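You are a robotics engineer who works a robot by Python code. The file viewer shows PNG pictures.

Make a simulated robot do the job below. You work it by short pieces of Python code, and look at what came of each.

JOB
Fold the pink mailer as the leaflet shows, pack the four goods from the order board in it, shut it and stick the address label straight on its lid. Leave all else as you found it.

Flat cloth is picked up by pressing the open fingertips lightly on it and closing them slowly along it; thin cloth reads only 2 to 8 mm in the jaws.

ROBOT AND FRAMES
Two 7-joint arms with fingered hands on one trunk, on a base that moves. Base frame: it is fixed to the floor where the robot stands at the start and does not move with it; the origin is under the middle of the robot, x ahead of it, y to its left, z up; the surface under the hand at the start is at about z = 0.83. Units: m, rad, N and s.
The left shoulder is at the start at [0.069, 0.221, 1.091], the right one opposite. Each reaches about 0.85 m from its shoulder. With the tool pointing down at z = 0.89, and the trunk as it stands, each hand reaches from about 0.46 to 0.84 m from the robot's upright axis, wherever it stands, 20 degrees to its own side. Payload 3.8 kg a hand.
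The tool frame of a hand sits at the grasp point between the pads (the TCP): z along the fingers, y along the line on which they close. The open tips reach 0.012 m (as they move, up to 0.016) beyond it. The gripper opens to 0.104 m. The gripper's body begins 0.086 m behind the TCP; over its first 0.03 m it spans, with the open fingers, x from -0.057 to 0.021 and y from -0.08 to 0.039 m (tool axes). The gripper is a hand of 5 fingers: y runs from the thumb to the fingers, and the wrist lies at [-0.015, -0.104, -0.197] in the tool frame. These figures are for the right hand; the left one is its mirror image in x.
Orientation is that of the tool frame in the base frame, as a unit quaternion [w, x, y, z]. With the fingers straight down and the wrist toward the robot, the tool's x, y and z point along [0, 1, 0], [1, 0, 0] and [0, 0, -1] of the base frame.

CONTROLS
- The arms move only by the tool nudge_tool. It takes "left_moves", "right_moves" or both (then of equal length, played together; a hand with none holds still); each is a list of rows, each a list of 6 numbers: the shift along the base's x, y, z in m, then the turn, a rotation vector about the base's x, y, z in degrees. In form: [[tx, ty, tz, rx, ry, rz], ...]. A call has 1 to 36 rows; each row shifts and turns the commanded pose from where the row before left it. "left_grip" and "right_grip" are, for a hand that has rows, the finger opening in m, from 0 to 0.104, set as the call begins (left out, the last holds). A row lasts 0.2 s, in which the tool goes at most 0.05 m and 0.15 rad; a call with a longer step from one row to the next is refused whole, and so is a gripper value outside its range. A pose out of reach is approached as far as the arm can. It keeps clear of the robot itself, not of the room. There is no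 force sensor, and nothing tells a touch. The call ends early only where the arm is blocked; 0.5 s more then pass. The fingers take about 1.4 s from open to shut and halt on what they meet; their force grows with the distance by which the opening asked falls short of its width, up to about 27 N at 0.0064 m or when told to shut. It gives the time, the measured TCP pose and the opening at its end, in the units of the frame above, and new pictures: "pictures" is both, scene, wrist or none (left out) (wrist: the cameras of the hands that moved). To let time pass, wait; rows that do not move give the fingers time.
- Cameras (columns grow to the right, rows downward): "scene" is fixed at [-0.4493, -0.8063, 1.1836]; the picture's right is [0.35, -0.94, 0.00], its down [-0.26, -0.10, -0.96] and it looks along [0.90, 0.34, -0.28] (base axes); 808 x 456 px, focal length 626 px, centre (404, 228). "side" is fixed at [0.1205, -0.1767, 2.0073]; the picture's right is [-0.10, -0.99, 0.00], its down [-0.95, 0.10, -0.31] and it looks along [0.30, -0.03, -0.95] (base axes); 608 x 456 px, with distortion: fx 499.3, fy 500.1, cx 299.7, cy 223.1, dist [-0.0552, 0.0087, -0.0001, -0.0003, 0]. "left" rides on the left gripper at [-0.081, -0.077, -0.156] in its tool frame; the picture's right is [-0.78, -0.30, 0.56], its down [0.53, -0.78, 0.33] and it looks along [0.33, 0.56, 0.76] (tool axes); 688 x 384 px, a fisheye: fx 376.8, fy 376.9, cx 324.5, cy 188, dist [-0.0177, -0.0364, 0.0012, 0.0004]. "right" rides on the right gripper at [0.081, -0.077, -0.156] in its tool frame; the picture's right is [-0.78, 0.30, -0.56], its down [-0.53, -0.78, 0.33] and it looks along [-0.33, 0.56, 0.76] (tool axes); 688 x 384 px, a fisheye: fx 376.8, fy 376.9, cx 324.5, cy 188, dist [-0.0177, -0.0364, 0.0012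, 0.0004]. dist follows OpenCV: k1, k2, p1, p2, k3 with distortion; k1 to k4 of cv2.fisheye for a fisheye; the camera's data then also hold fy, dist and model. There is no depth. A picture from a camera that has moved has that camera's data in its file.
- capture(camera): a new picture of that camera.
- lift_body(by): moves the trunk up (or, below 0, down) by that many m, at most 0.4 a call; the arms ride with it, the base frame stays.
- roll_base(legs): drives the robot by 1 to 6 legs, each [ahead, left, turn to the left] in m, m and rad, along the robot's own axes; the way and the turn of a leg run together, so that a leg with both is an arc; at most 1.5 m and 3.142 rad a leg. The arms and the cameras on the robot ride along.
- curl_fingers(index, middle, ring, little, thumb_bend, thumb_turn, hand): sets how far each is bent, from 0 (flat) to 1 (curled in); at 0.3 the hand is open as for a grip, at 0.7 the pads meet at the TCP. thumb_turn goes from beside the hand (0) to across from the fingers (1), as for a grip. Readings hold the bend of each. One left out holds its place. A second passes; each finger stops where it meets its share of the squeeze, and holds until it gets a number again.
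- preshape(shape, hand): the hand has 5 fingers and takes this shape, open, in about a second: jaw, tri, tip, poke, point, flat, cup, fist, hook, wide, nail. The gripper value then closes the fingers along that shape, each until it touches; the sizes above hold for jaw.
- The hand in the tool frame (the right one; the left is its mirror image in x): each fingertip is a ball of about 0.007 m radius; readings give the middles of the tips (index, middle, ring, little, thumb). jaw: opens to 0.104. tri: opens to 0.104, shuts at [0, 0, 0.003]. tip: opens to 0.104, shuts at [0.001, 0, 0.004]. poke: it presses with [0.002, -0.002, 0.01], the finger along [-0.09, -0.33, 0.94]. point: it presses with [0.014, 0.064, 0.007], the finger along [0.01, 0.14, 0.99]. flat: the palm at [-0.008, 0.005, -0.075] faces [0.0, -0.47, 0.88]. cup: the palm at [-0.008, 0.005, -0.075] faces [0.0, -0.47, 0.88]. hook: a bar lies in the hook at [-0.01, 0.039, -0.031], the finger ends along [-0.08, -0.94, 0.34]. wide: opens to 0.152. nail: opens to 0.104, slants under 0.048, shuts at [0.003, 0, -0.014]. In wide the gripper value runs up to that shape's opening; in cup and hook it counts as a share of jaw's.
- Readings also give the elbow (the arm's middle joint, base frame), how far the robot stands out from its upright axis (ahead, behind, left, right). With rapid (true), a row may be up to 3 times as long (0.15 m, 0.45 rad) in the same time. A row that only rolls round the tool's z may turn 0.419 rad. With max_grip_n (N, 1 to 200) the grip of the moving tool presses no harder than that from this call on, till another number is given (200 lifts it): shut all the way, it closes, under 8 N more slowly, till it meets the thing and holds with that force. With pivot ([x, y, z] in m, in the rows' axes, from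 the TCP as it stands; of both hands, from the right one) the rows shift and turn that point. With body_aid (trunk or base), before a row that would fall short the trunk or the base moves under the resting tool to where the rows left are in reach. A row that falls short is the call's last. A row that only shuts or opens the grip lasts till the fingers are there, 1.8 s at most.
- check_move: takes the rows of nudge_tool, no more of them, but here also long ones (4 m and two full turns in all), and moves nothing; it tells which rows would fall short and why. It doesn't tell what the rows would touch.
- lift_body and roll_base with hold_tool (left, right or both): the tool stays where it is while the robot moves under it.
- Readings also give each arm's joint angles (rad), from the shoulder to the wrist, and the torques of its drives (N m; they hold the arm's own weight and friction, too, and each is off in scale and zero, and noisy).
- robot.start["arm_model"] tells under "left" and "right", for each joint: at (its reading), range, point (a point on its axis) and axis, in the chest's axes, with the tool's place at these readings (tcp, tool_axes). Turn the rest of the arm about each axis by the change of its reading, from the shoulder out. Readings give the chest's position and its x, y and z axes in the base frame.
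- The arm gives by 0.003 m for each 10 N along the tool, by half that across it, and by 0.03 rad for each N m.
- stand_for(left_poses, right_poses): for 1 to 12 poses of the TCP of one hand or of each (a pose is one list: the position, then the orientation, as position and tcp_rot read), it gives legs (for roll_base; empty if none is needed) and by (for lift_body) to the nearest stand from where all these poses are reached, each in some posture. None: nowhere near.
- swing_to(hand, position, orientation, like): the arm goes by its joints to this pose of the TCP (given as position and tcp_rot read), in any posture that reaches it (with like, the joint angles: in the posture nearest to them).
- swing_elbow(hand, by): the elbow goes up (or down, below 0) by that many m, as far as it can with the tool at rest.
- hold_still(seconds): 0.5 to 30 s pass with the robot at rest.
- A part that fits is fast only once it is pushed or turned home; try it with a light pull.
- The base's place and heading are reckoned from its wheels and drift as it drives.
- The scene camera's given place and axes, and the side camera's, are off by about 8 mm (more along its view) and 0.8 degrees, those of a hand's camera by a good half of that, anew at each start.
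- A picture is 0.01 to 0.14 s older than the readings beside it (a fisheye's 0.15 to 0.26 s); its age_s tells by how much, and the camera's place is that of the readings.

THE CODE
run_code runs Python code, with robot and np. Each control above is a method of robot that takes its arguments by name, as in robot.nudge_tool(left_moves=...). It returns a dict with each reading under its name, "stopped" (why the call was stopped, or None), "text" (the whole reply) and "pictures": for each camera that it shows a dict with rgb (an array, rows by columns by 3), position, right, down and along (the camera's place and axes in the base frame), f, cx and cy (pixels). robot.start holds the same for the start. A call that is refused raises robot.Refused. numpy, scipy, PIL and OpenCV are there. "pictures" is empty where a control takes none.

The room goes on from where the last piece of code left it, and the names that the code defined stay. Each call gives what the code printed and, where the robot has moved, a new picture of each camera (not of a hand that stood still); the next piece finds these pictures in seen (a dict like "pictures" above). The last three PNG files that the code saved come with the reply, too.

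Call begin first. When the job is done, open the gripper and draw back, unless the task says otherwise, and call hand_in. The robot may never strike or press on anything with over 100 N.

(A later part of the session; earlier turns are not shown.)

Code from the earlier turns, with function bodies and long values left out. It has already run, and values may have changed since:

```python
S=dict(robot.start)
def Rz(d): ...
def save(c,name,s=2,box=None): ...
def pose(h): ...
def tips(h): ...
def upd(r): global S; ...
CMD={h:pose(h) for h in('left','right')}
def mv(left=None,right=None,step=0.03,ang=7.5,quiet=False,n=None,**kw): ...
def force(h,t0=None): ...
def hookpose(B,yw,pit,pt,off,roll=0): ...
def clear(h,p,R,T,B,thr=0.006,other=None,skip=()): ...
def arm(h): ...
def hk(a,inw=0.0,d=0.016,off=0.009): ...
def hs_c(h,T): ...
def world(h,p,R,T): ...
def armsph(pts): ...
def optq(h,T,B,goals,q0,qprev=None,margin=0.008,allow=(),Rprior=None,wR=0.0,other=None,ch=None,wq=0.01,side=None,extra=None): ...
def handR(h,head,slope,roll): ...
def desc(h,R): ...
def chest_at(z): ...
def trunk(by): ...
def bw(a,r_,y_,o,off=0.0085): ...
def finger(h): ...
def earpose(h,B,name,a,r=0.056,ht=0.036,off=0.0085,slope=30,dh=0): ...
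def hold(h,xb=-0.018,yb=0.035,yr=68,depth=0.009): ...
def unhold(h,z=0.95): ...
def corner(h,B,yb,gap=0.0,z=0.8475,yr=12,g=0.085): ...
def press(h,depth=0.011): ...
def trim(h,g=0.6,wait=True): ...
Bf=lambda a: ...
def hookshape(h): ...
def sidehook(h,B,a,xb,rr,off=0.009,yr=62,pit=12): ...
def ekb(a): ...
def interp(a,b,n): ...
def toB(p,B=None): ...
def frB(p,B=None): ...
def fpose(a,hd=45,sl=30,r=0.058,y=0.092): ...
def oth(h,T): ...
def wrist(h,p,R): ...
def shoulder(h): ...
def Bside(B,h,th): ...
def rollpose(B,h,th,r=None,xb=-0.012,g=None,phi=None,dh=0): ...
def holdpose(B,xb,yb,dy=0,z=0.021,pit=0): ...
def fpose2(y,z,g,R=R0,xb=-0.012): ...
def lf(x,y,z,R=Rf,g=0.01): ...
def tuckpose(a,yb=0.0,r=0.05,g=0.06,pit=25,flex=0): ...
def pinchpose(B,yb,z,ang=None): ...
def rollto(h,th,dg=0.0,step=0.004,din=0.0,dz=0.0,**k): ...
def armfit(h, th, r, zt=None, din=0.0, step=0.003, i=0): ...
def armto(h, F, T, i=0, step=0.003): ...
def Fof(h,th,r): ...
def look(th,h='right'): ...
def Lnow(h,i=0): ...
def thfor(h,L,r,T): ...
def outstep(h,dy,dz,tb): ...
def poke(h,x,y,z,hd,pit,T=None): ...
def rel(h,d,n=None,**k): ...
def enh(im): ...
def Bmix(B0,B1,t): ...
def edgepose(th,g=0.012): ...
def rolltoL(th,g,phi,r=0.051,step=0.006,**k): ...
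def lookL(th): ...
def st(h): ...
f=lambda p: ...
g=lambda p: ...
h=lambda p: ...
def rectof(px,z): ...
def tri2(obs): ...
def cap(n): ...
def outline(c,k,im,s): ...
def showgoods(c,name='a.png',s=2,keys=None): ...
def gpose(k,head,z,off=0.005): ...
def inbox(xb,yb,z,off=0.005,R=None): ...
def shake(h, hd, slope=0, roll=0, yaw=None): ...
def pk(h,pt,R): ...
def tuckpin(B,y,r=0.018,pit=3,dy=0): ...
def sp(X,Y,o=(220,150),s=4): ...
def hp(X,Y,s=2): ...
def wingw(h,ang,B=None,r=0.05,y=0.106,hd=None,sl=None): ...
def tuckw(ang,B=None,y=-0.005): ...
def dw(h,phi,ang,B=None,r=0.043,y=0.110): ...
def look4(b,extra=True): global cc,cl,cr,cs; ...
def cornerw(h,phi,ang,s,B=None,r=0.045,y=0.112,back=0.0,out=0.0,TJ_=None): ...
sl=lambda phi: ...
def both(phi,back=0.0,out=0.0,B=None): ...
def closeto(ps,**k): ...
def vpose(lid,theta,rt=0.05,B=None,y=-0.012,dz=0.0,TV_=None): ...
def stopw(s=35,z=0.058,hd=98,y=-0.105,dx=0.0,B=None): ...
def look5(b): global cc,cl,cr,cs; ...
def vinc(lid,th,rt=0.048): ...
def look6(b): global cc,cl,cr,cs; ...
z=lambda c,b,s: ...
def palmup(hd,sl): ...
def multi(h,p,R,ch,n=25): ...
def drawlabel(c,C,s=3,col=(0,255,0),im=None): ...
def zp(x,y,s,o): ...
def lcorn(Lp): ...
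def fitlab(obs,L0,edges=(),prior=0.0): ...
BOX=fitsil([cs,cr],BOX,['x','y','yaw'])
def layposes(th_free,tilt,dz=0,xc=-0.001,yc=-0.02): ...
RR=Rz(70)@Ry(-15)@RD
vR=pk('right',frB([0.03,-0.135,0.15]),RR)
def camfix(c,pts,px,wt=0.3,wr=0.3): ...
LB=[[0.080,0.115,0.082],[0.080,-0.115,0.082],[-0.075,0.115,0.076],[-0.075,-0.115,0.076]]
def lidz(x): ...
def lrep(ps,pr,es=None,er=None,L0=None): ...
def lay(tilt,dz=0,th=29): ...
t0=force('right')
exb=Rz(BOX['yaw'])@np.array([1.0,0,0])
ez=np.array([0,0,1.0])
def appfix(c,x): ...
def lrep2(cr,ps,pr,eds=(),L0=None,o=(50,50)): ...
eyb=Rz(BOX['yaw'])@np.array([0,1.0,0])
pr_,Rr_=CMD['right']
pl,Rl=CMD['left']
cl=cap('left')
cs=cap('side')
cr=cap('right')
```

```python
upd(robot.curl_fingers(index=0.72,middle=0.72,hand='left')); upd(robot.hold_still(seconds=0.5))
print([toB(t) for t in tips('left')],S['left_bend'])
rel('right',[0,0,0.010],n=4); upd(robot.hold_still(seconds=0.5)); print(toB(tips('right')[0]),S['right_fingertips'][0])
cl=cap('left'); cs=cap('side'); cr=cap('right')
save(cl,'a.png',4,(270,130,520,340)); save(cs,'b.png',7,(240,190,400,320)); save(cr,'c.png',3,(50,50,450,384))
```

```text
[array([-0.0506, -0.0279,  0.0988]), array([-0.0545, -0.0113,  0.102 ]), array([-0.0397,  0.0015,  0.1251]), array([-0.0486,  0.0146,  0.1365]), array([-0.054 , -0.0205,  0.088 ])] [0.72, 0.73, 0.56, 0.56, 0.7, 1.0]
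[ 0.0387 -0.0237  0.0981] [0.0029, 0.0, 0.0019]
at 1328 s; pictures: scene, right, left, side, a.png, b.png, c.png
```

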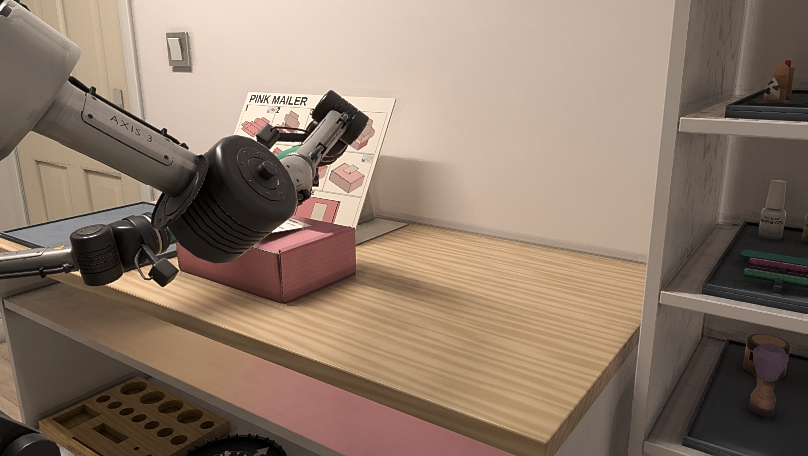

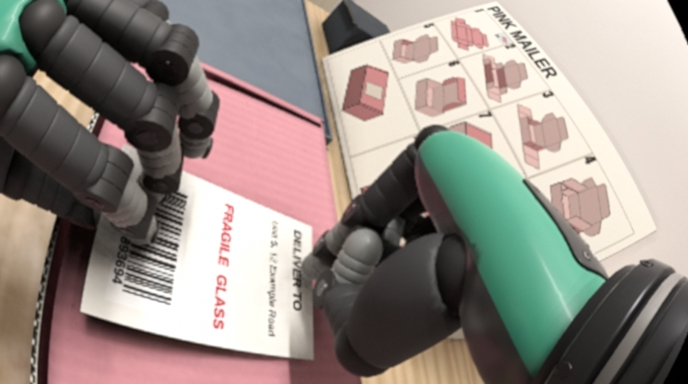

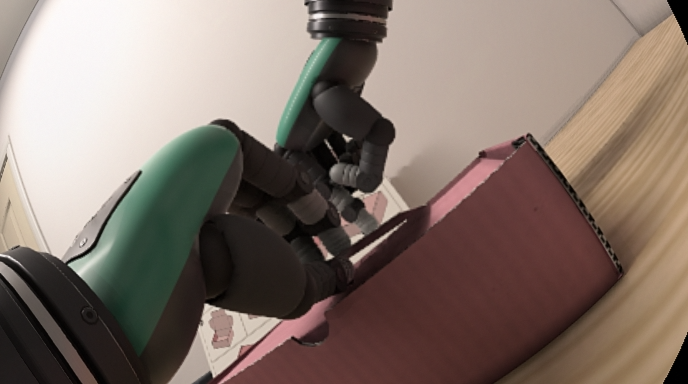

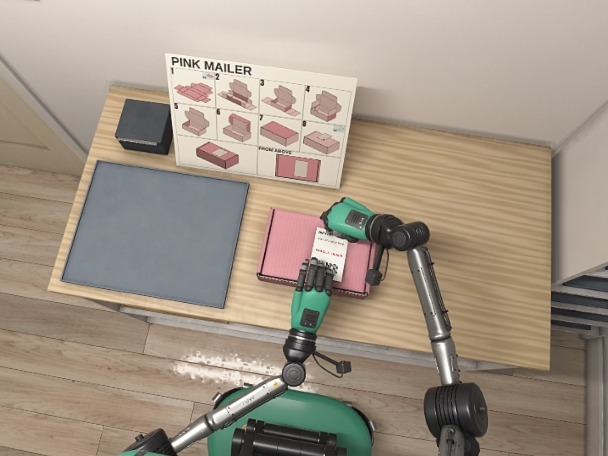

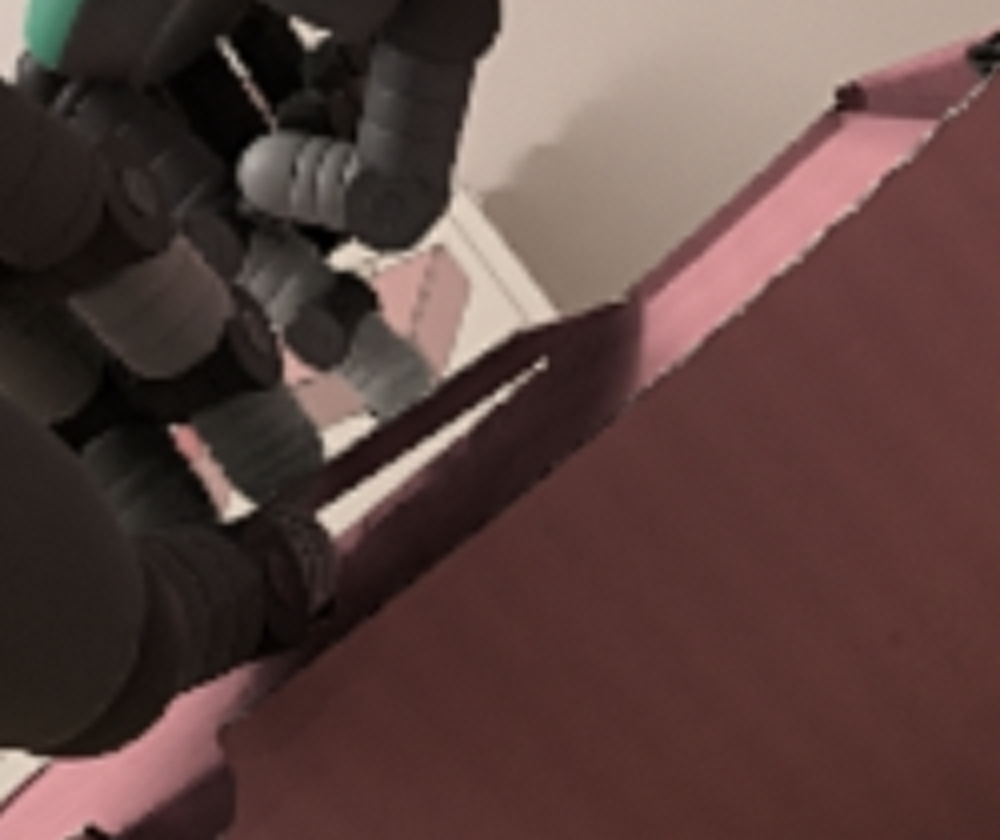

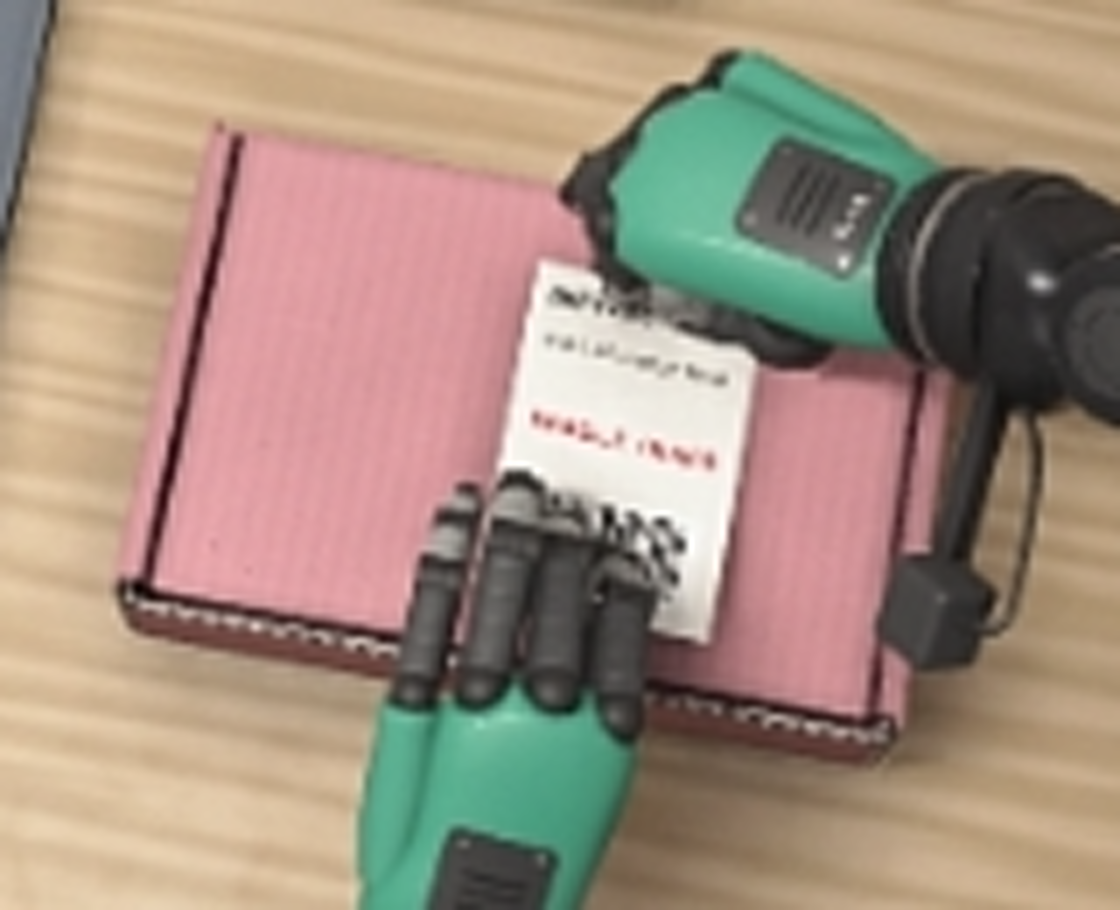

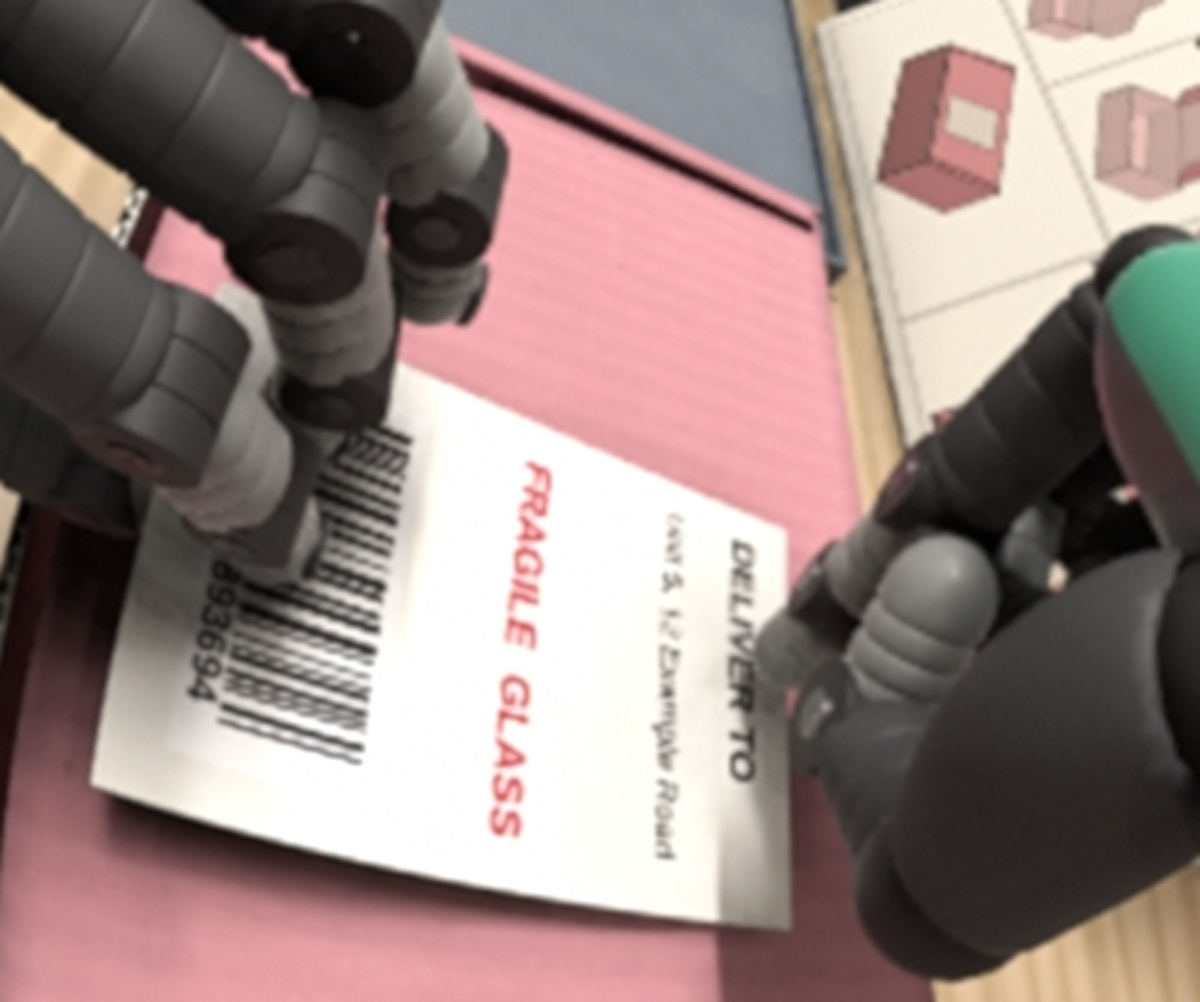

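```python
Lp=lrep2(cr,{0:(540,259),2:(708,644)},{0:(786,528),1:(792,930),2:(90,782)},[('s',0,3,(497,475)),('s',1,2,(755,365)),('r',0,3,(402,362))])
pl,Rl=CMD['left']
mv(left=[(pl+0.006*exb+0.006*eyb+0.002*ez,Rl)],n=5); upd(robot.hold_still(seconds=0.5))
print([toB(t) for t in tips('left')],S['left_bend'])
cl=cap('left'); cs=cap('side'); cr=cap('right')
save(cl,'a.png',4,(270,130,520,340)); save(cs,'b.png',7,(240,190,400,320)); save(cr,'c.png',3,(50,50,450,384))
```

```text
res [-0.1  0.2  0.   0.5  0.2  0.4  0.  -0.4  0.4  0.1 -0.1  0.2 -0.2]
centre [ 0.4489 -0.1605  0.9207] ypr [-3.   6.5  6.5]
[[ 0.0523  0.0118  0.0884]
 [ 0.05   -0.0637  0.0799]
 [-0.0652 -0.0616  0.093 ]
 [-0.0629  0.0138  0.1015]] centre [-0.0065 -0.0249  0.0907] [-0.9985  6.4849  6.5016]
left [ 0.4099 -0.1506  0.9297] err mm [ 0.5 -1.3  0.9] ang 0.4 gap 0.0001
[array([-0.0438, -0.0233,  0.1003]), array([-0.043 , -0.0057,  0.1042]), array([-0.0331,  0.0069,  0.1253]), array([-0.0419,  0.02  ,  0.1367]), array([-0.047 , -0.0156,  0.089 ])] [0.72, 0.72, 0.56, 0.56, 0.71, 1.0]
at 1330 s; pictures: scene, left, side, a.png, b.png, c.png
```

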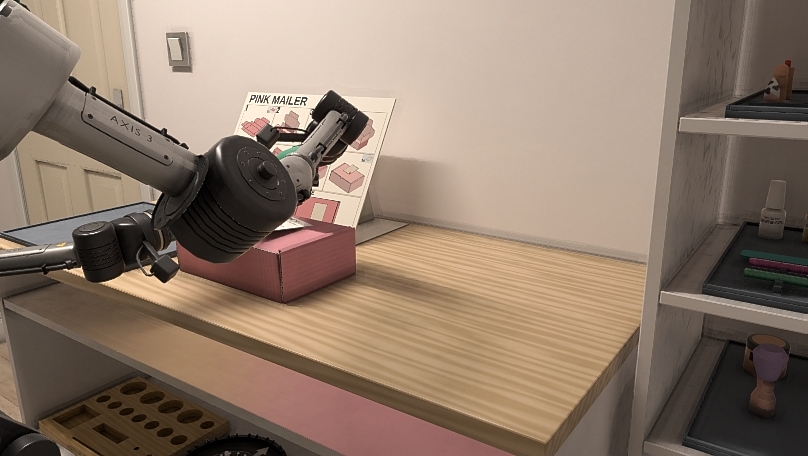

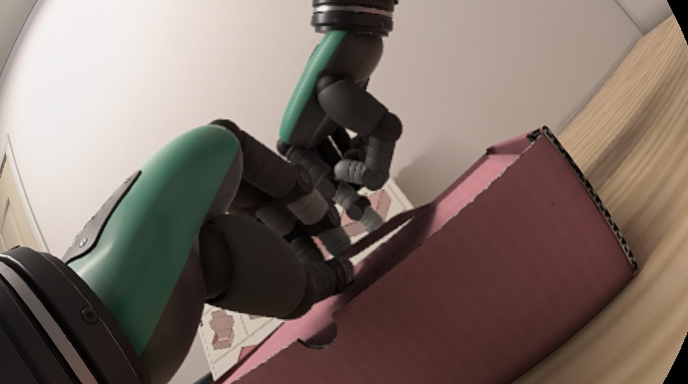

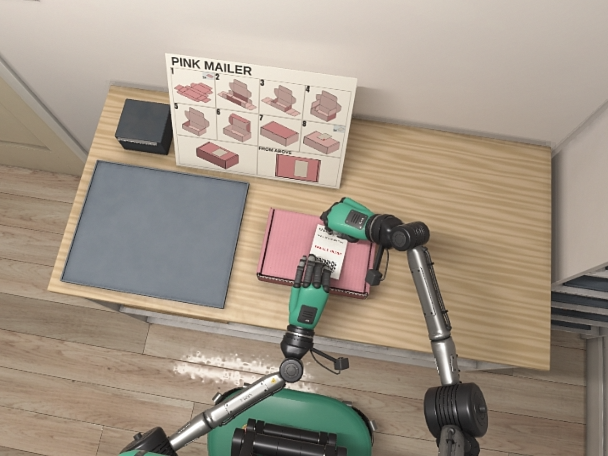

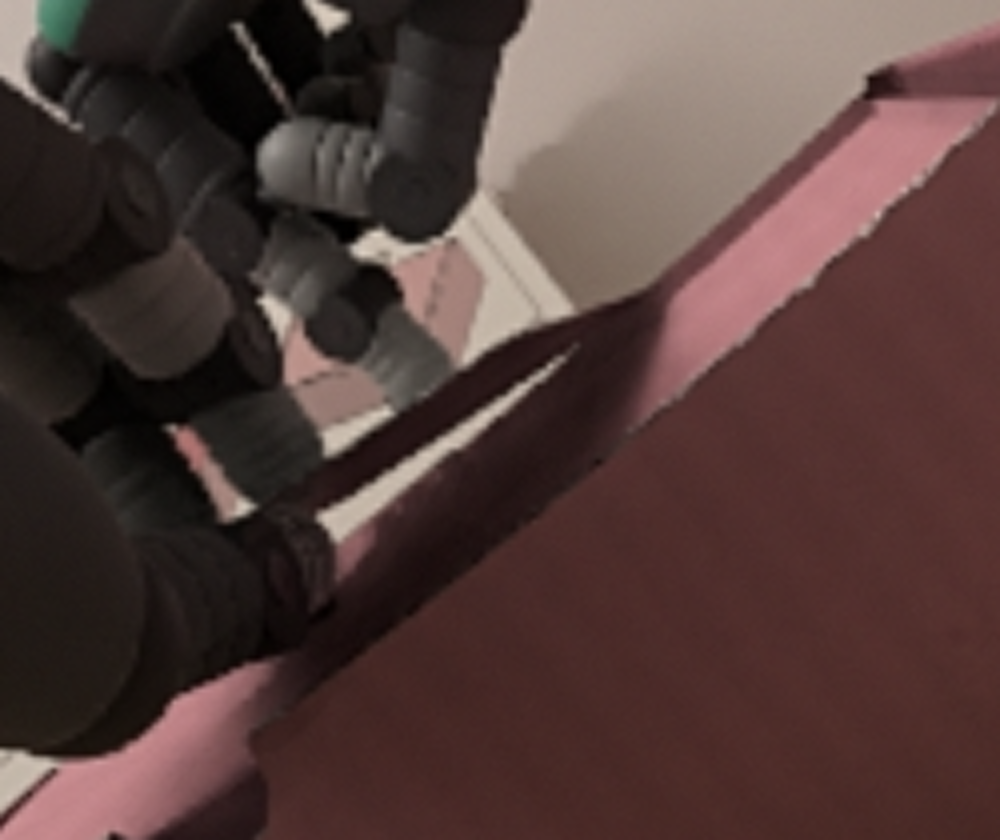

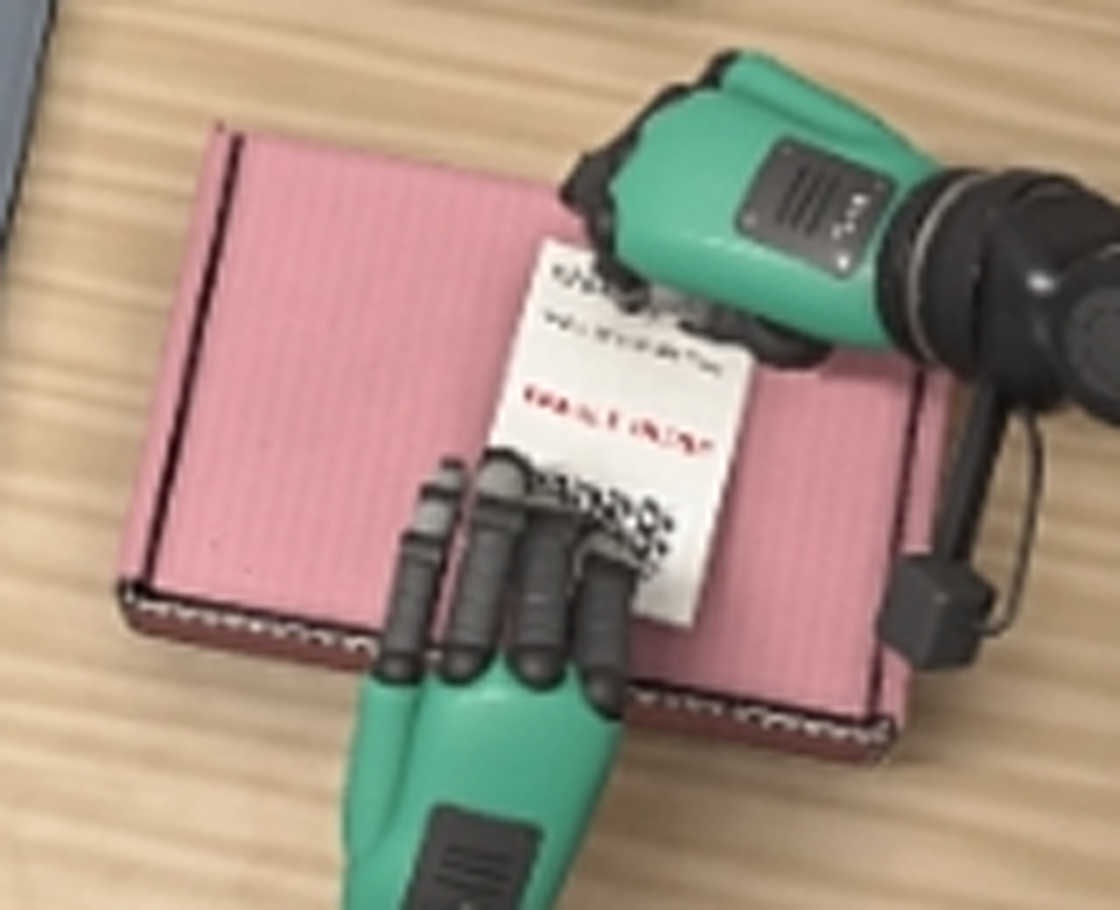

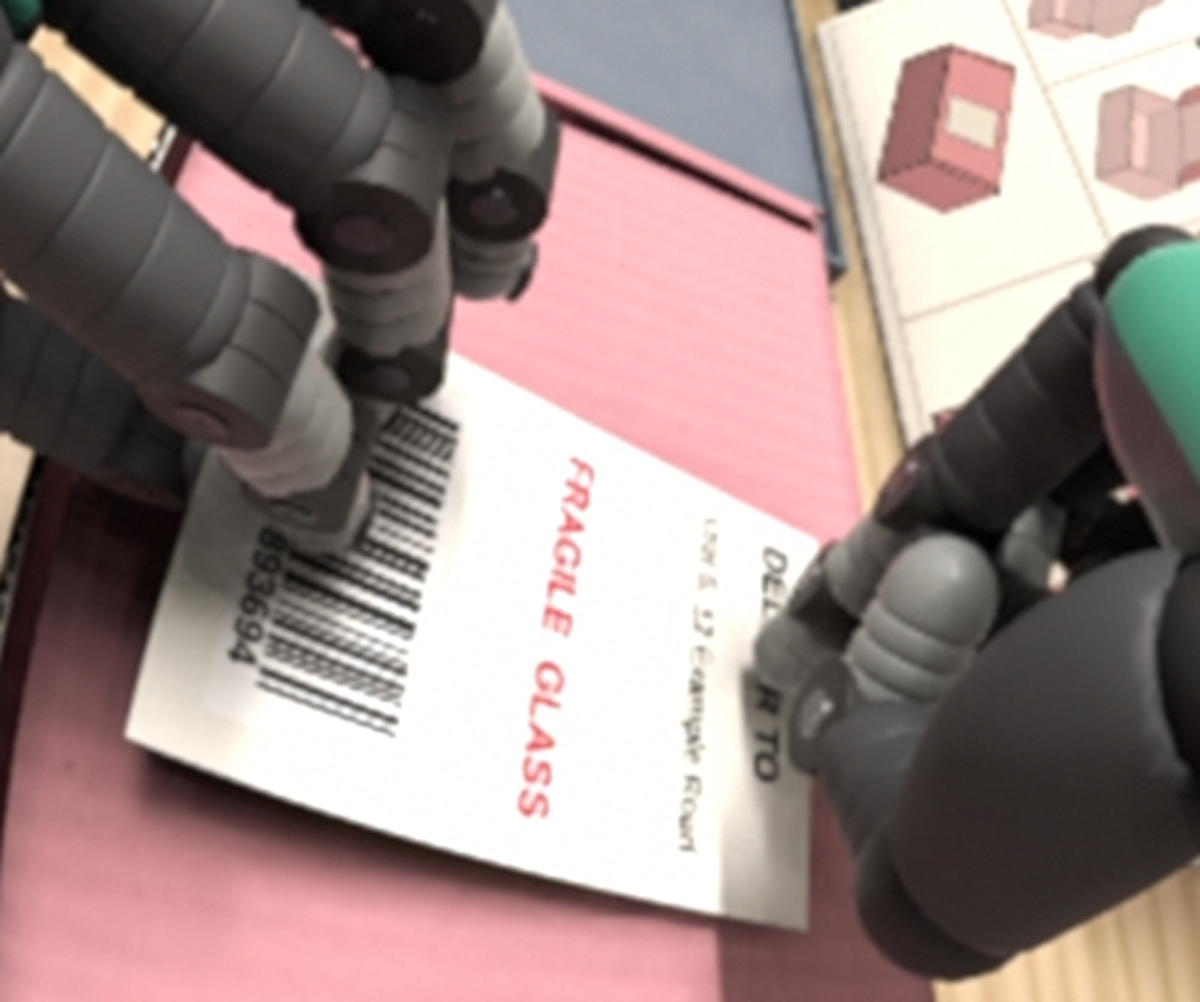

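```python
pr_,Rr_=CMD['right']
mv(right=[(pr_+0.04*ez,RR),vR],step=0.015,quiet=True)
upd(robot.curl_fingers(ring=0.72,hand='left')); upd(robot.hold_still(seconds=0.5))
pl,Rl=CMD['left']
d=[lay(t)[0]-lay(8)[0] for t in (15,22,29)]
mv(left=[(pl+d[0],Rl),(pl+d[1],Rl),(pl+d[2],Rl),(pl+d[2]+0.010*ez,Rl)],step=0.004); upd(robot.hold_still(seconds=0.7))
print([toB(t) for t in tips('left')],S['left_bend'])
cl=cap('left'); cs=cap('side'); cr=cap('right')
save(cl,'a.png',3,(250,130,688,384)); save(cs,'b.png',7,(240,190,400,320)); save(cr,'c.png',3,(0,0,450,330))
```

```text
left [ 0.4216 -0.1522  0.9738] err mm [ 0.8 -2.5  1.1] ang 0.33 gap 0.0001
[array([-0.0312, -0.0242,  0.1451]), array([-0.0327, -0.0067,  0.1475]), array([-0.0342,  0.0084,  0.1524]), array([-0.0296,  0.0187,  0.1807]), array([-0.035 , -0.0153,  0.1334])] [0.72, 0.72, 0.72, 0.56, 0.7, 1.0]
at 1337 s; pictures: scene, right, left, side, a.png, b.png, c.png
```

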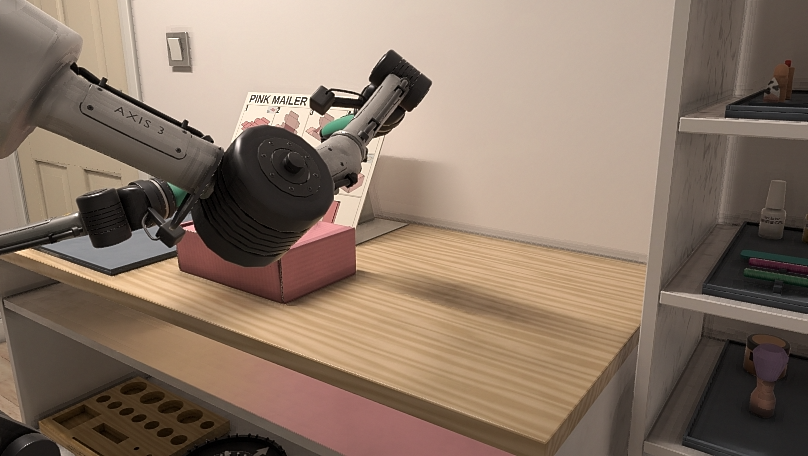

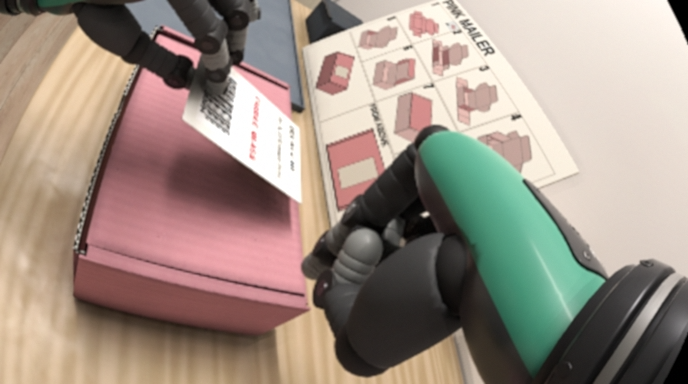

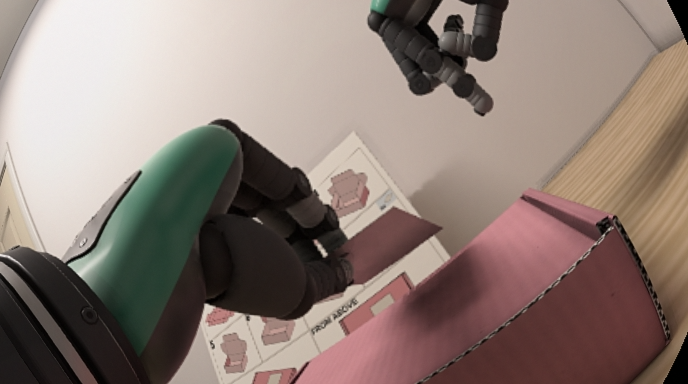

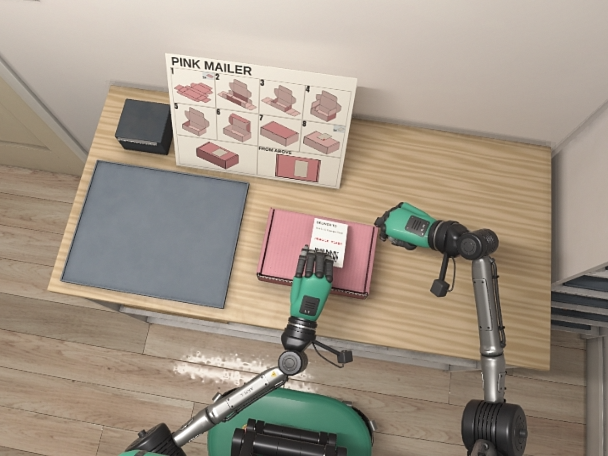

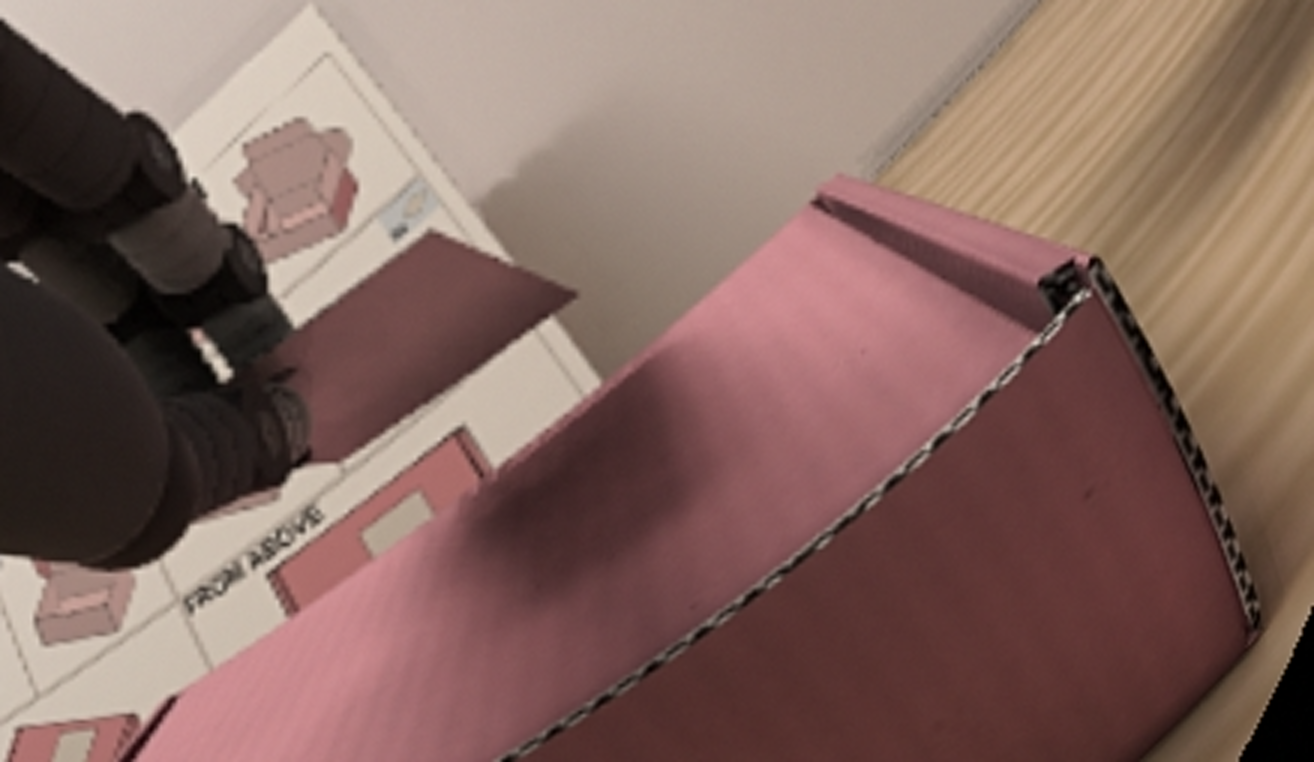

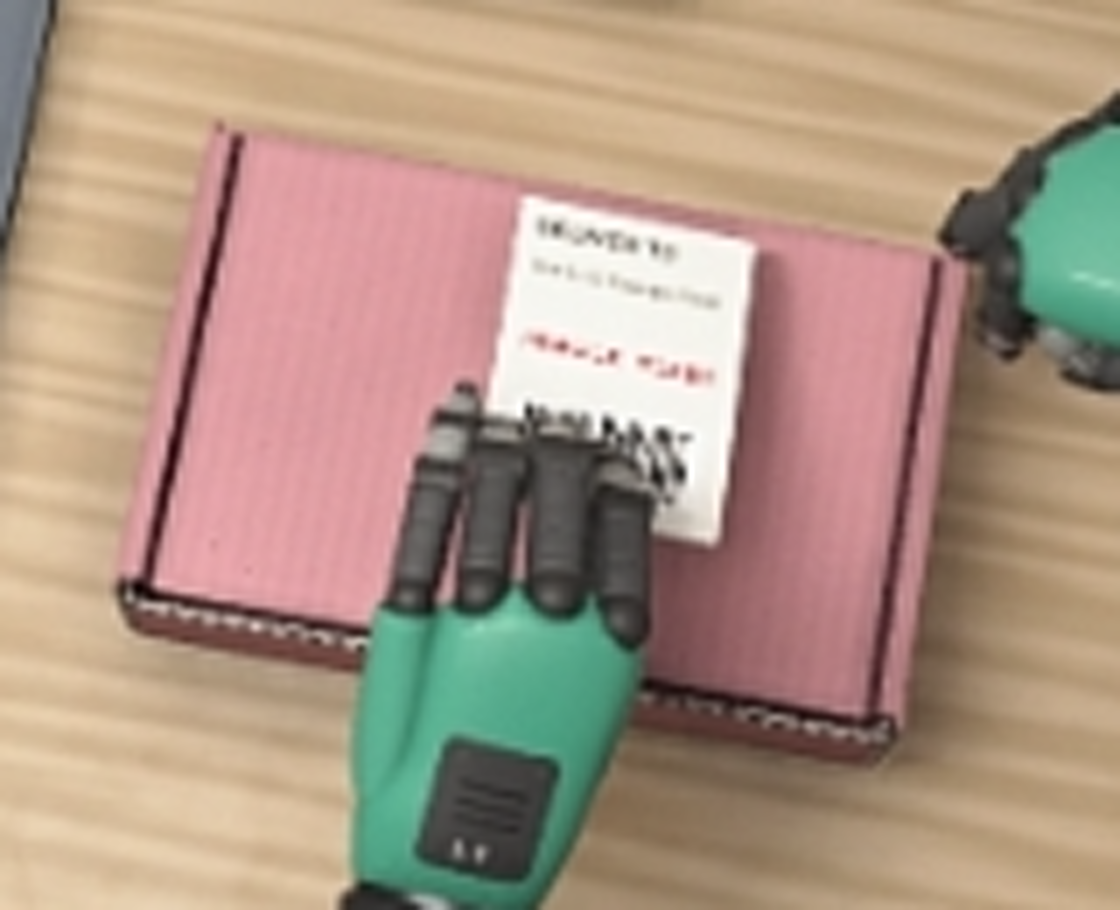

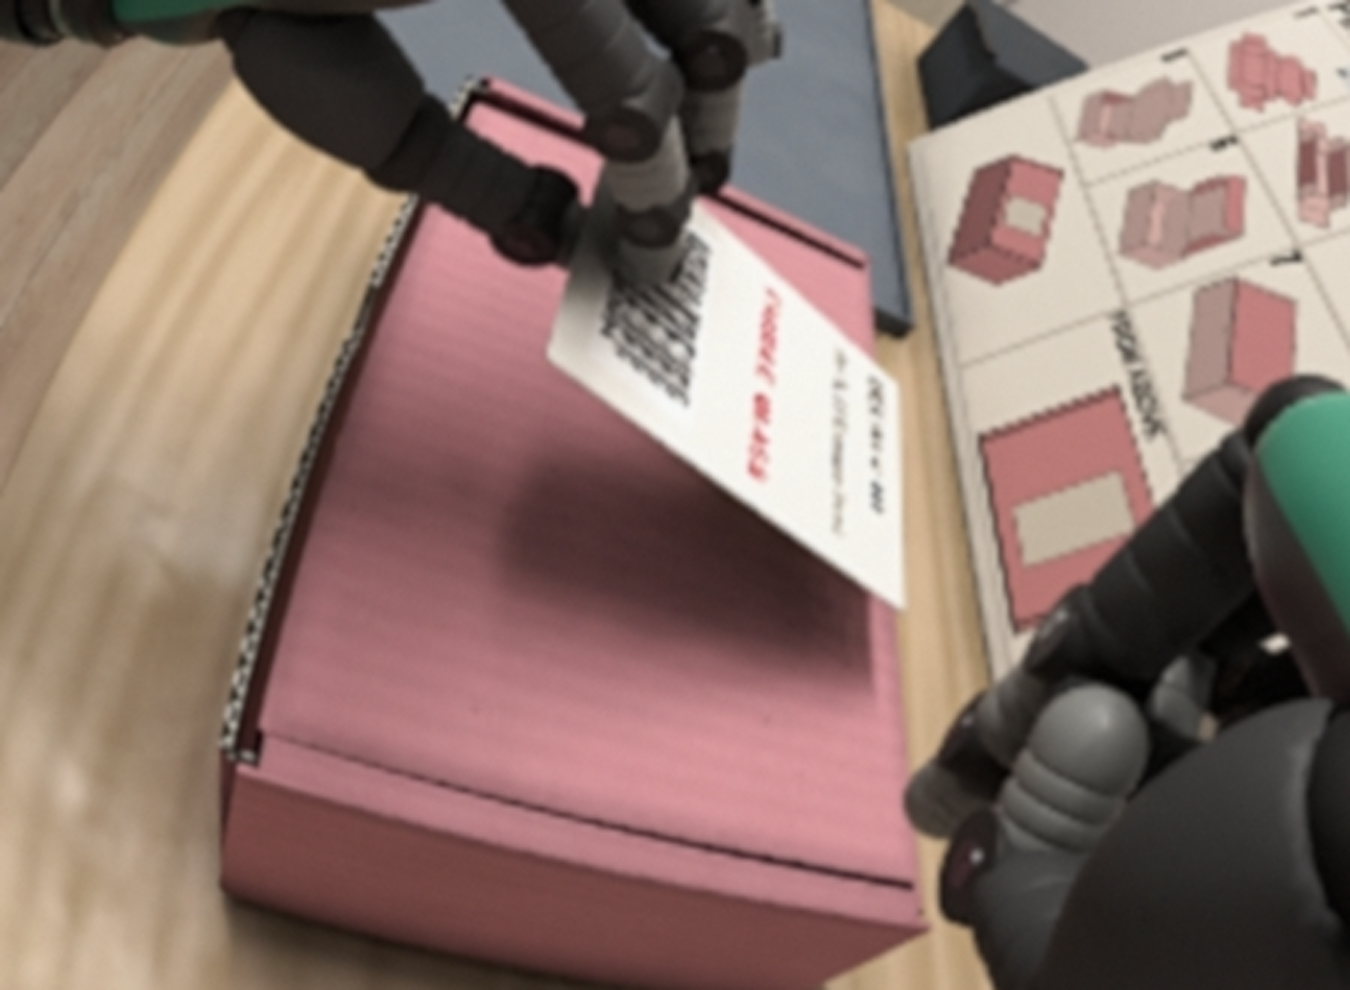

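```python
cr2=camfix(cr,[LB[0],LB[1],LB[2],[0.081,-0.1275,0.082],[0.081,0.1275,0.082],[-0.084,-0.1275,0.081],[-0.084,0.1275,0.081]],[zp(*a,3,(0,0)) for a in [(865,267),(912,884),(471,101),(927,930),(869,256),(221,753),(472,76)]])
Lp=lrep({0:(521,195),1:(756,243),2:(717,547)},{0:(898,384),1:(904,611),2:(546,356)},(488,410),(697,198))
p,R=pose('left'); Lm=(R.T@(Lp[0]-p),R.T@Lp[1]); print(Lm); print('tips in label',np.round((tips('left')-Lp[0])@Lp[1],4))
```

```text
camfix [ 2.4  4.7 -0.3  0.4 -3.8 -1.5] res [ 0.4  2.8  1.3 -2.4  2.6  1.9 -1.  -1.7 -0.6  0.1 -2.   2.1 -0.4 -2.6]
res [ 0.3 -0.  -0.6 -0.2  0.4  0.1  0.3  0.1 -0.2  0.  -0.  -0.2 -0.1  0.2]
centre [ 0.4656 -0.1551  0.9572] ypr [-0.6 18.2  5.3]
[[ 0.0653  0.0204  0.1124]
 [ 0.065  -0.0553  0.1057]
 [-0.0452 -0.0581  0.142 ]
 [-0.0449  0.0176  0.1487]] [ 1.4466 18.2365  5.3486]
(array([-0.0024,  0.0066,  0.0466]), array([[ 0.003 ,  0.9973,  0.0729],
       [ 0.1766, -0.0723,  0.9816],
       [ 0.9843,  0.01  , -0.1764]]))
tips in label [[-0.0449 -0.004   0.0045]
 [-0.0466  0.0137  0.0047]
 [-0.0492  0.0292  0.0076]
 [-0.0535  0.042   0.0349]
 [-0.0447  0.0039 -0.0087]]
at 1337 s; pictures: none, as the robot has not moved
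```

```python
LH=Lm; PIN=np.array([-0.045,0.004,0.0])
def lidz(x): return 0.078+0.006*x/0.155
def lay(tilt,dz=0,th=18.2): return layposes(th,tilt,dz,xc=-0.0005,yc=-0.018)
print(clear('left',*lay(8),np.array(S['left_fingertips']),BOX,0.012))
mv(left=[lay(18.2,0.018),lay(18.2,0.005)],step=0.003,ang=1); upd(robot.hold_still(seconds=0.7)); print(pose('left')[0]-CMD['left'][0])
cl=cap('left'); cs=cap('side'); cr=cap('right')
save(cl,'a.png',3,(250,130,688,384)); save(cs,'b.png',7,(240,190,400,320)); save(cr,'c.png',3,(0,0,450,330))
```

```text
{'thumb/front': 3, 'thumb/lid': 5, 'thumb_tip/lid': 1, 'thumb/tuck': 8}
left [ 0.4144 -0.1524  0.9522] err mm [ 0.4 -2.4  2.3] ang 0.26 gap 0.0001
[ 0.0004 -0.0024  0.0026]
at 1340 s; pictures: scene, left, side, a.png, b.png, c.png
```

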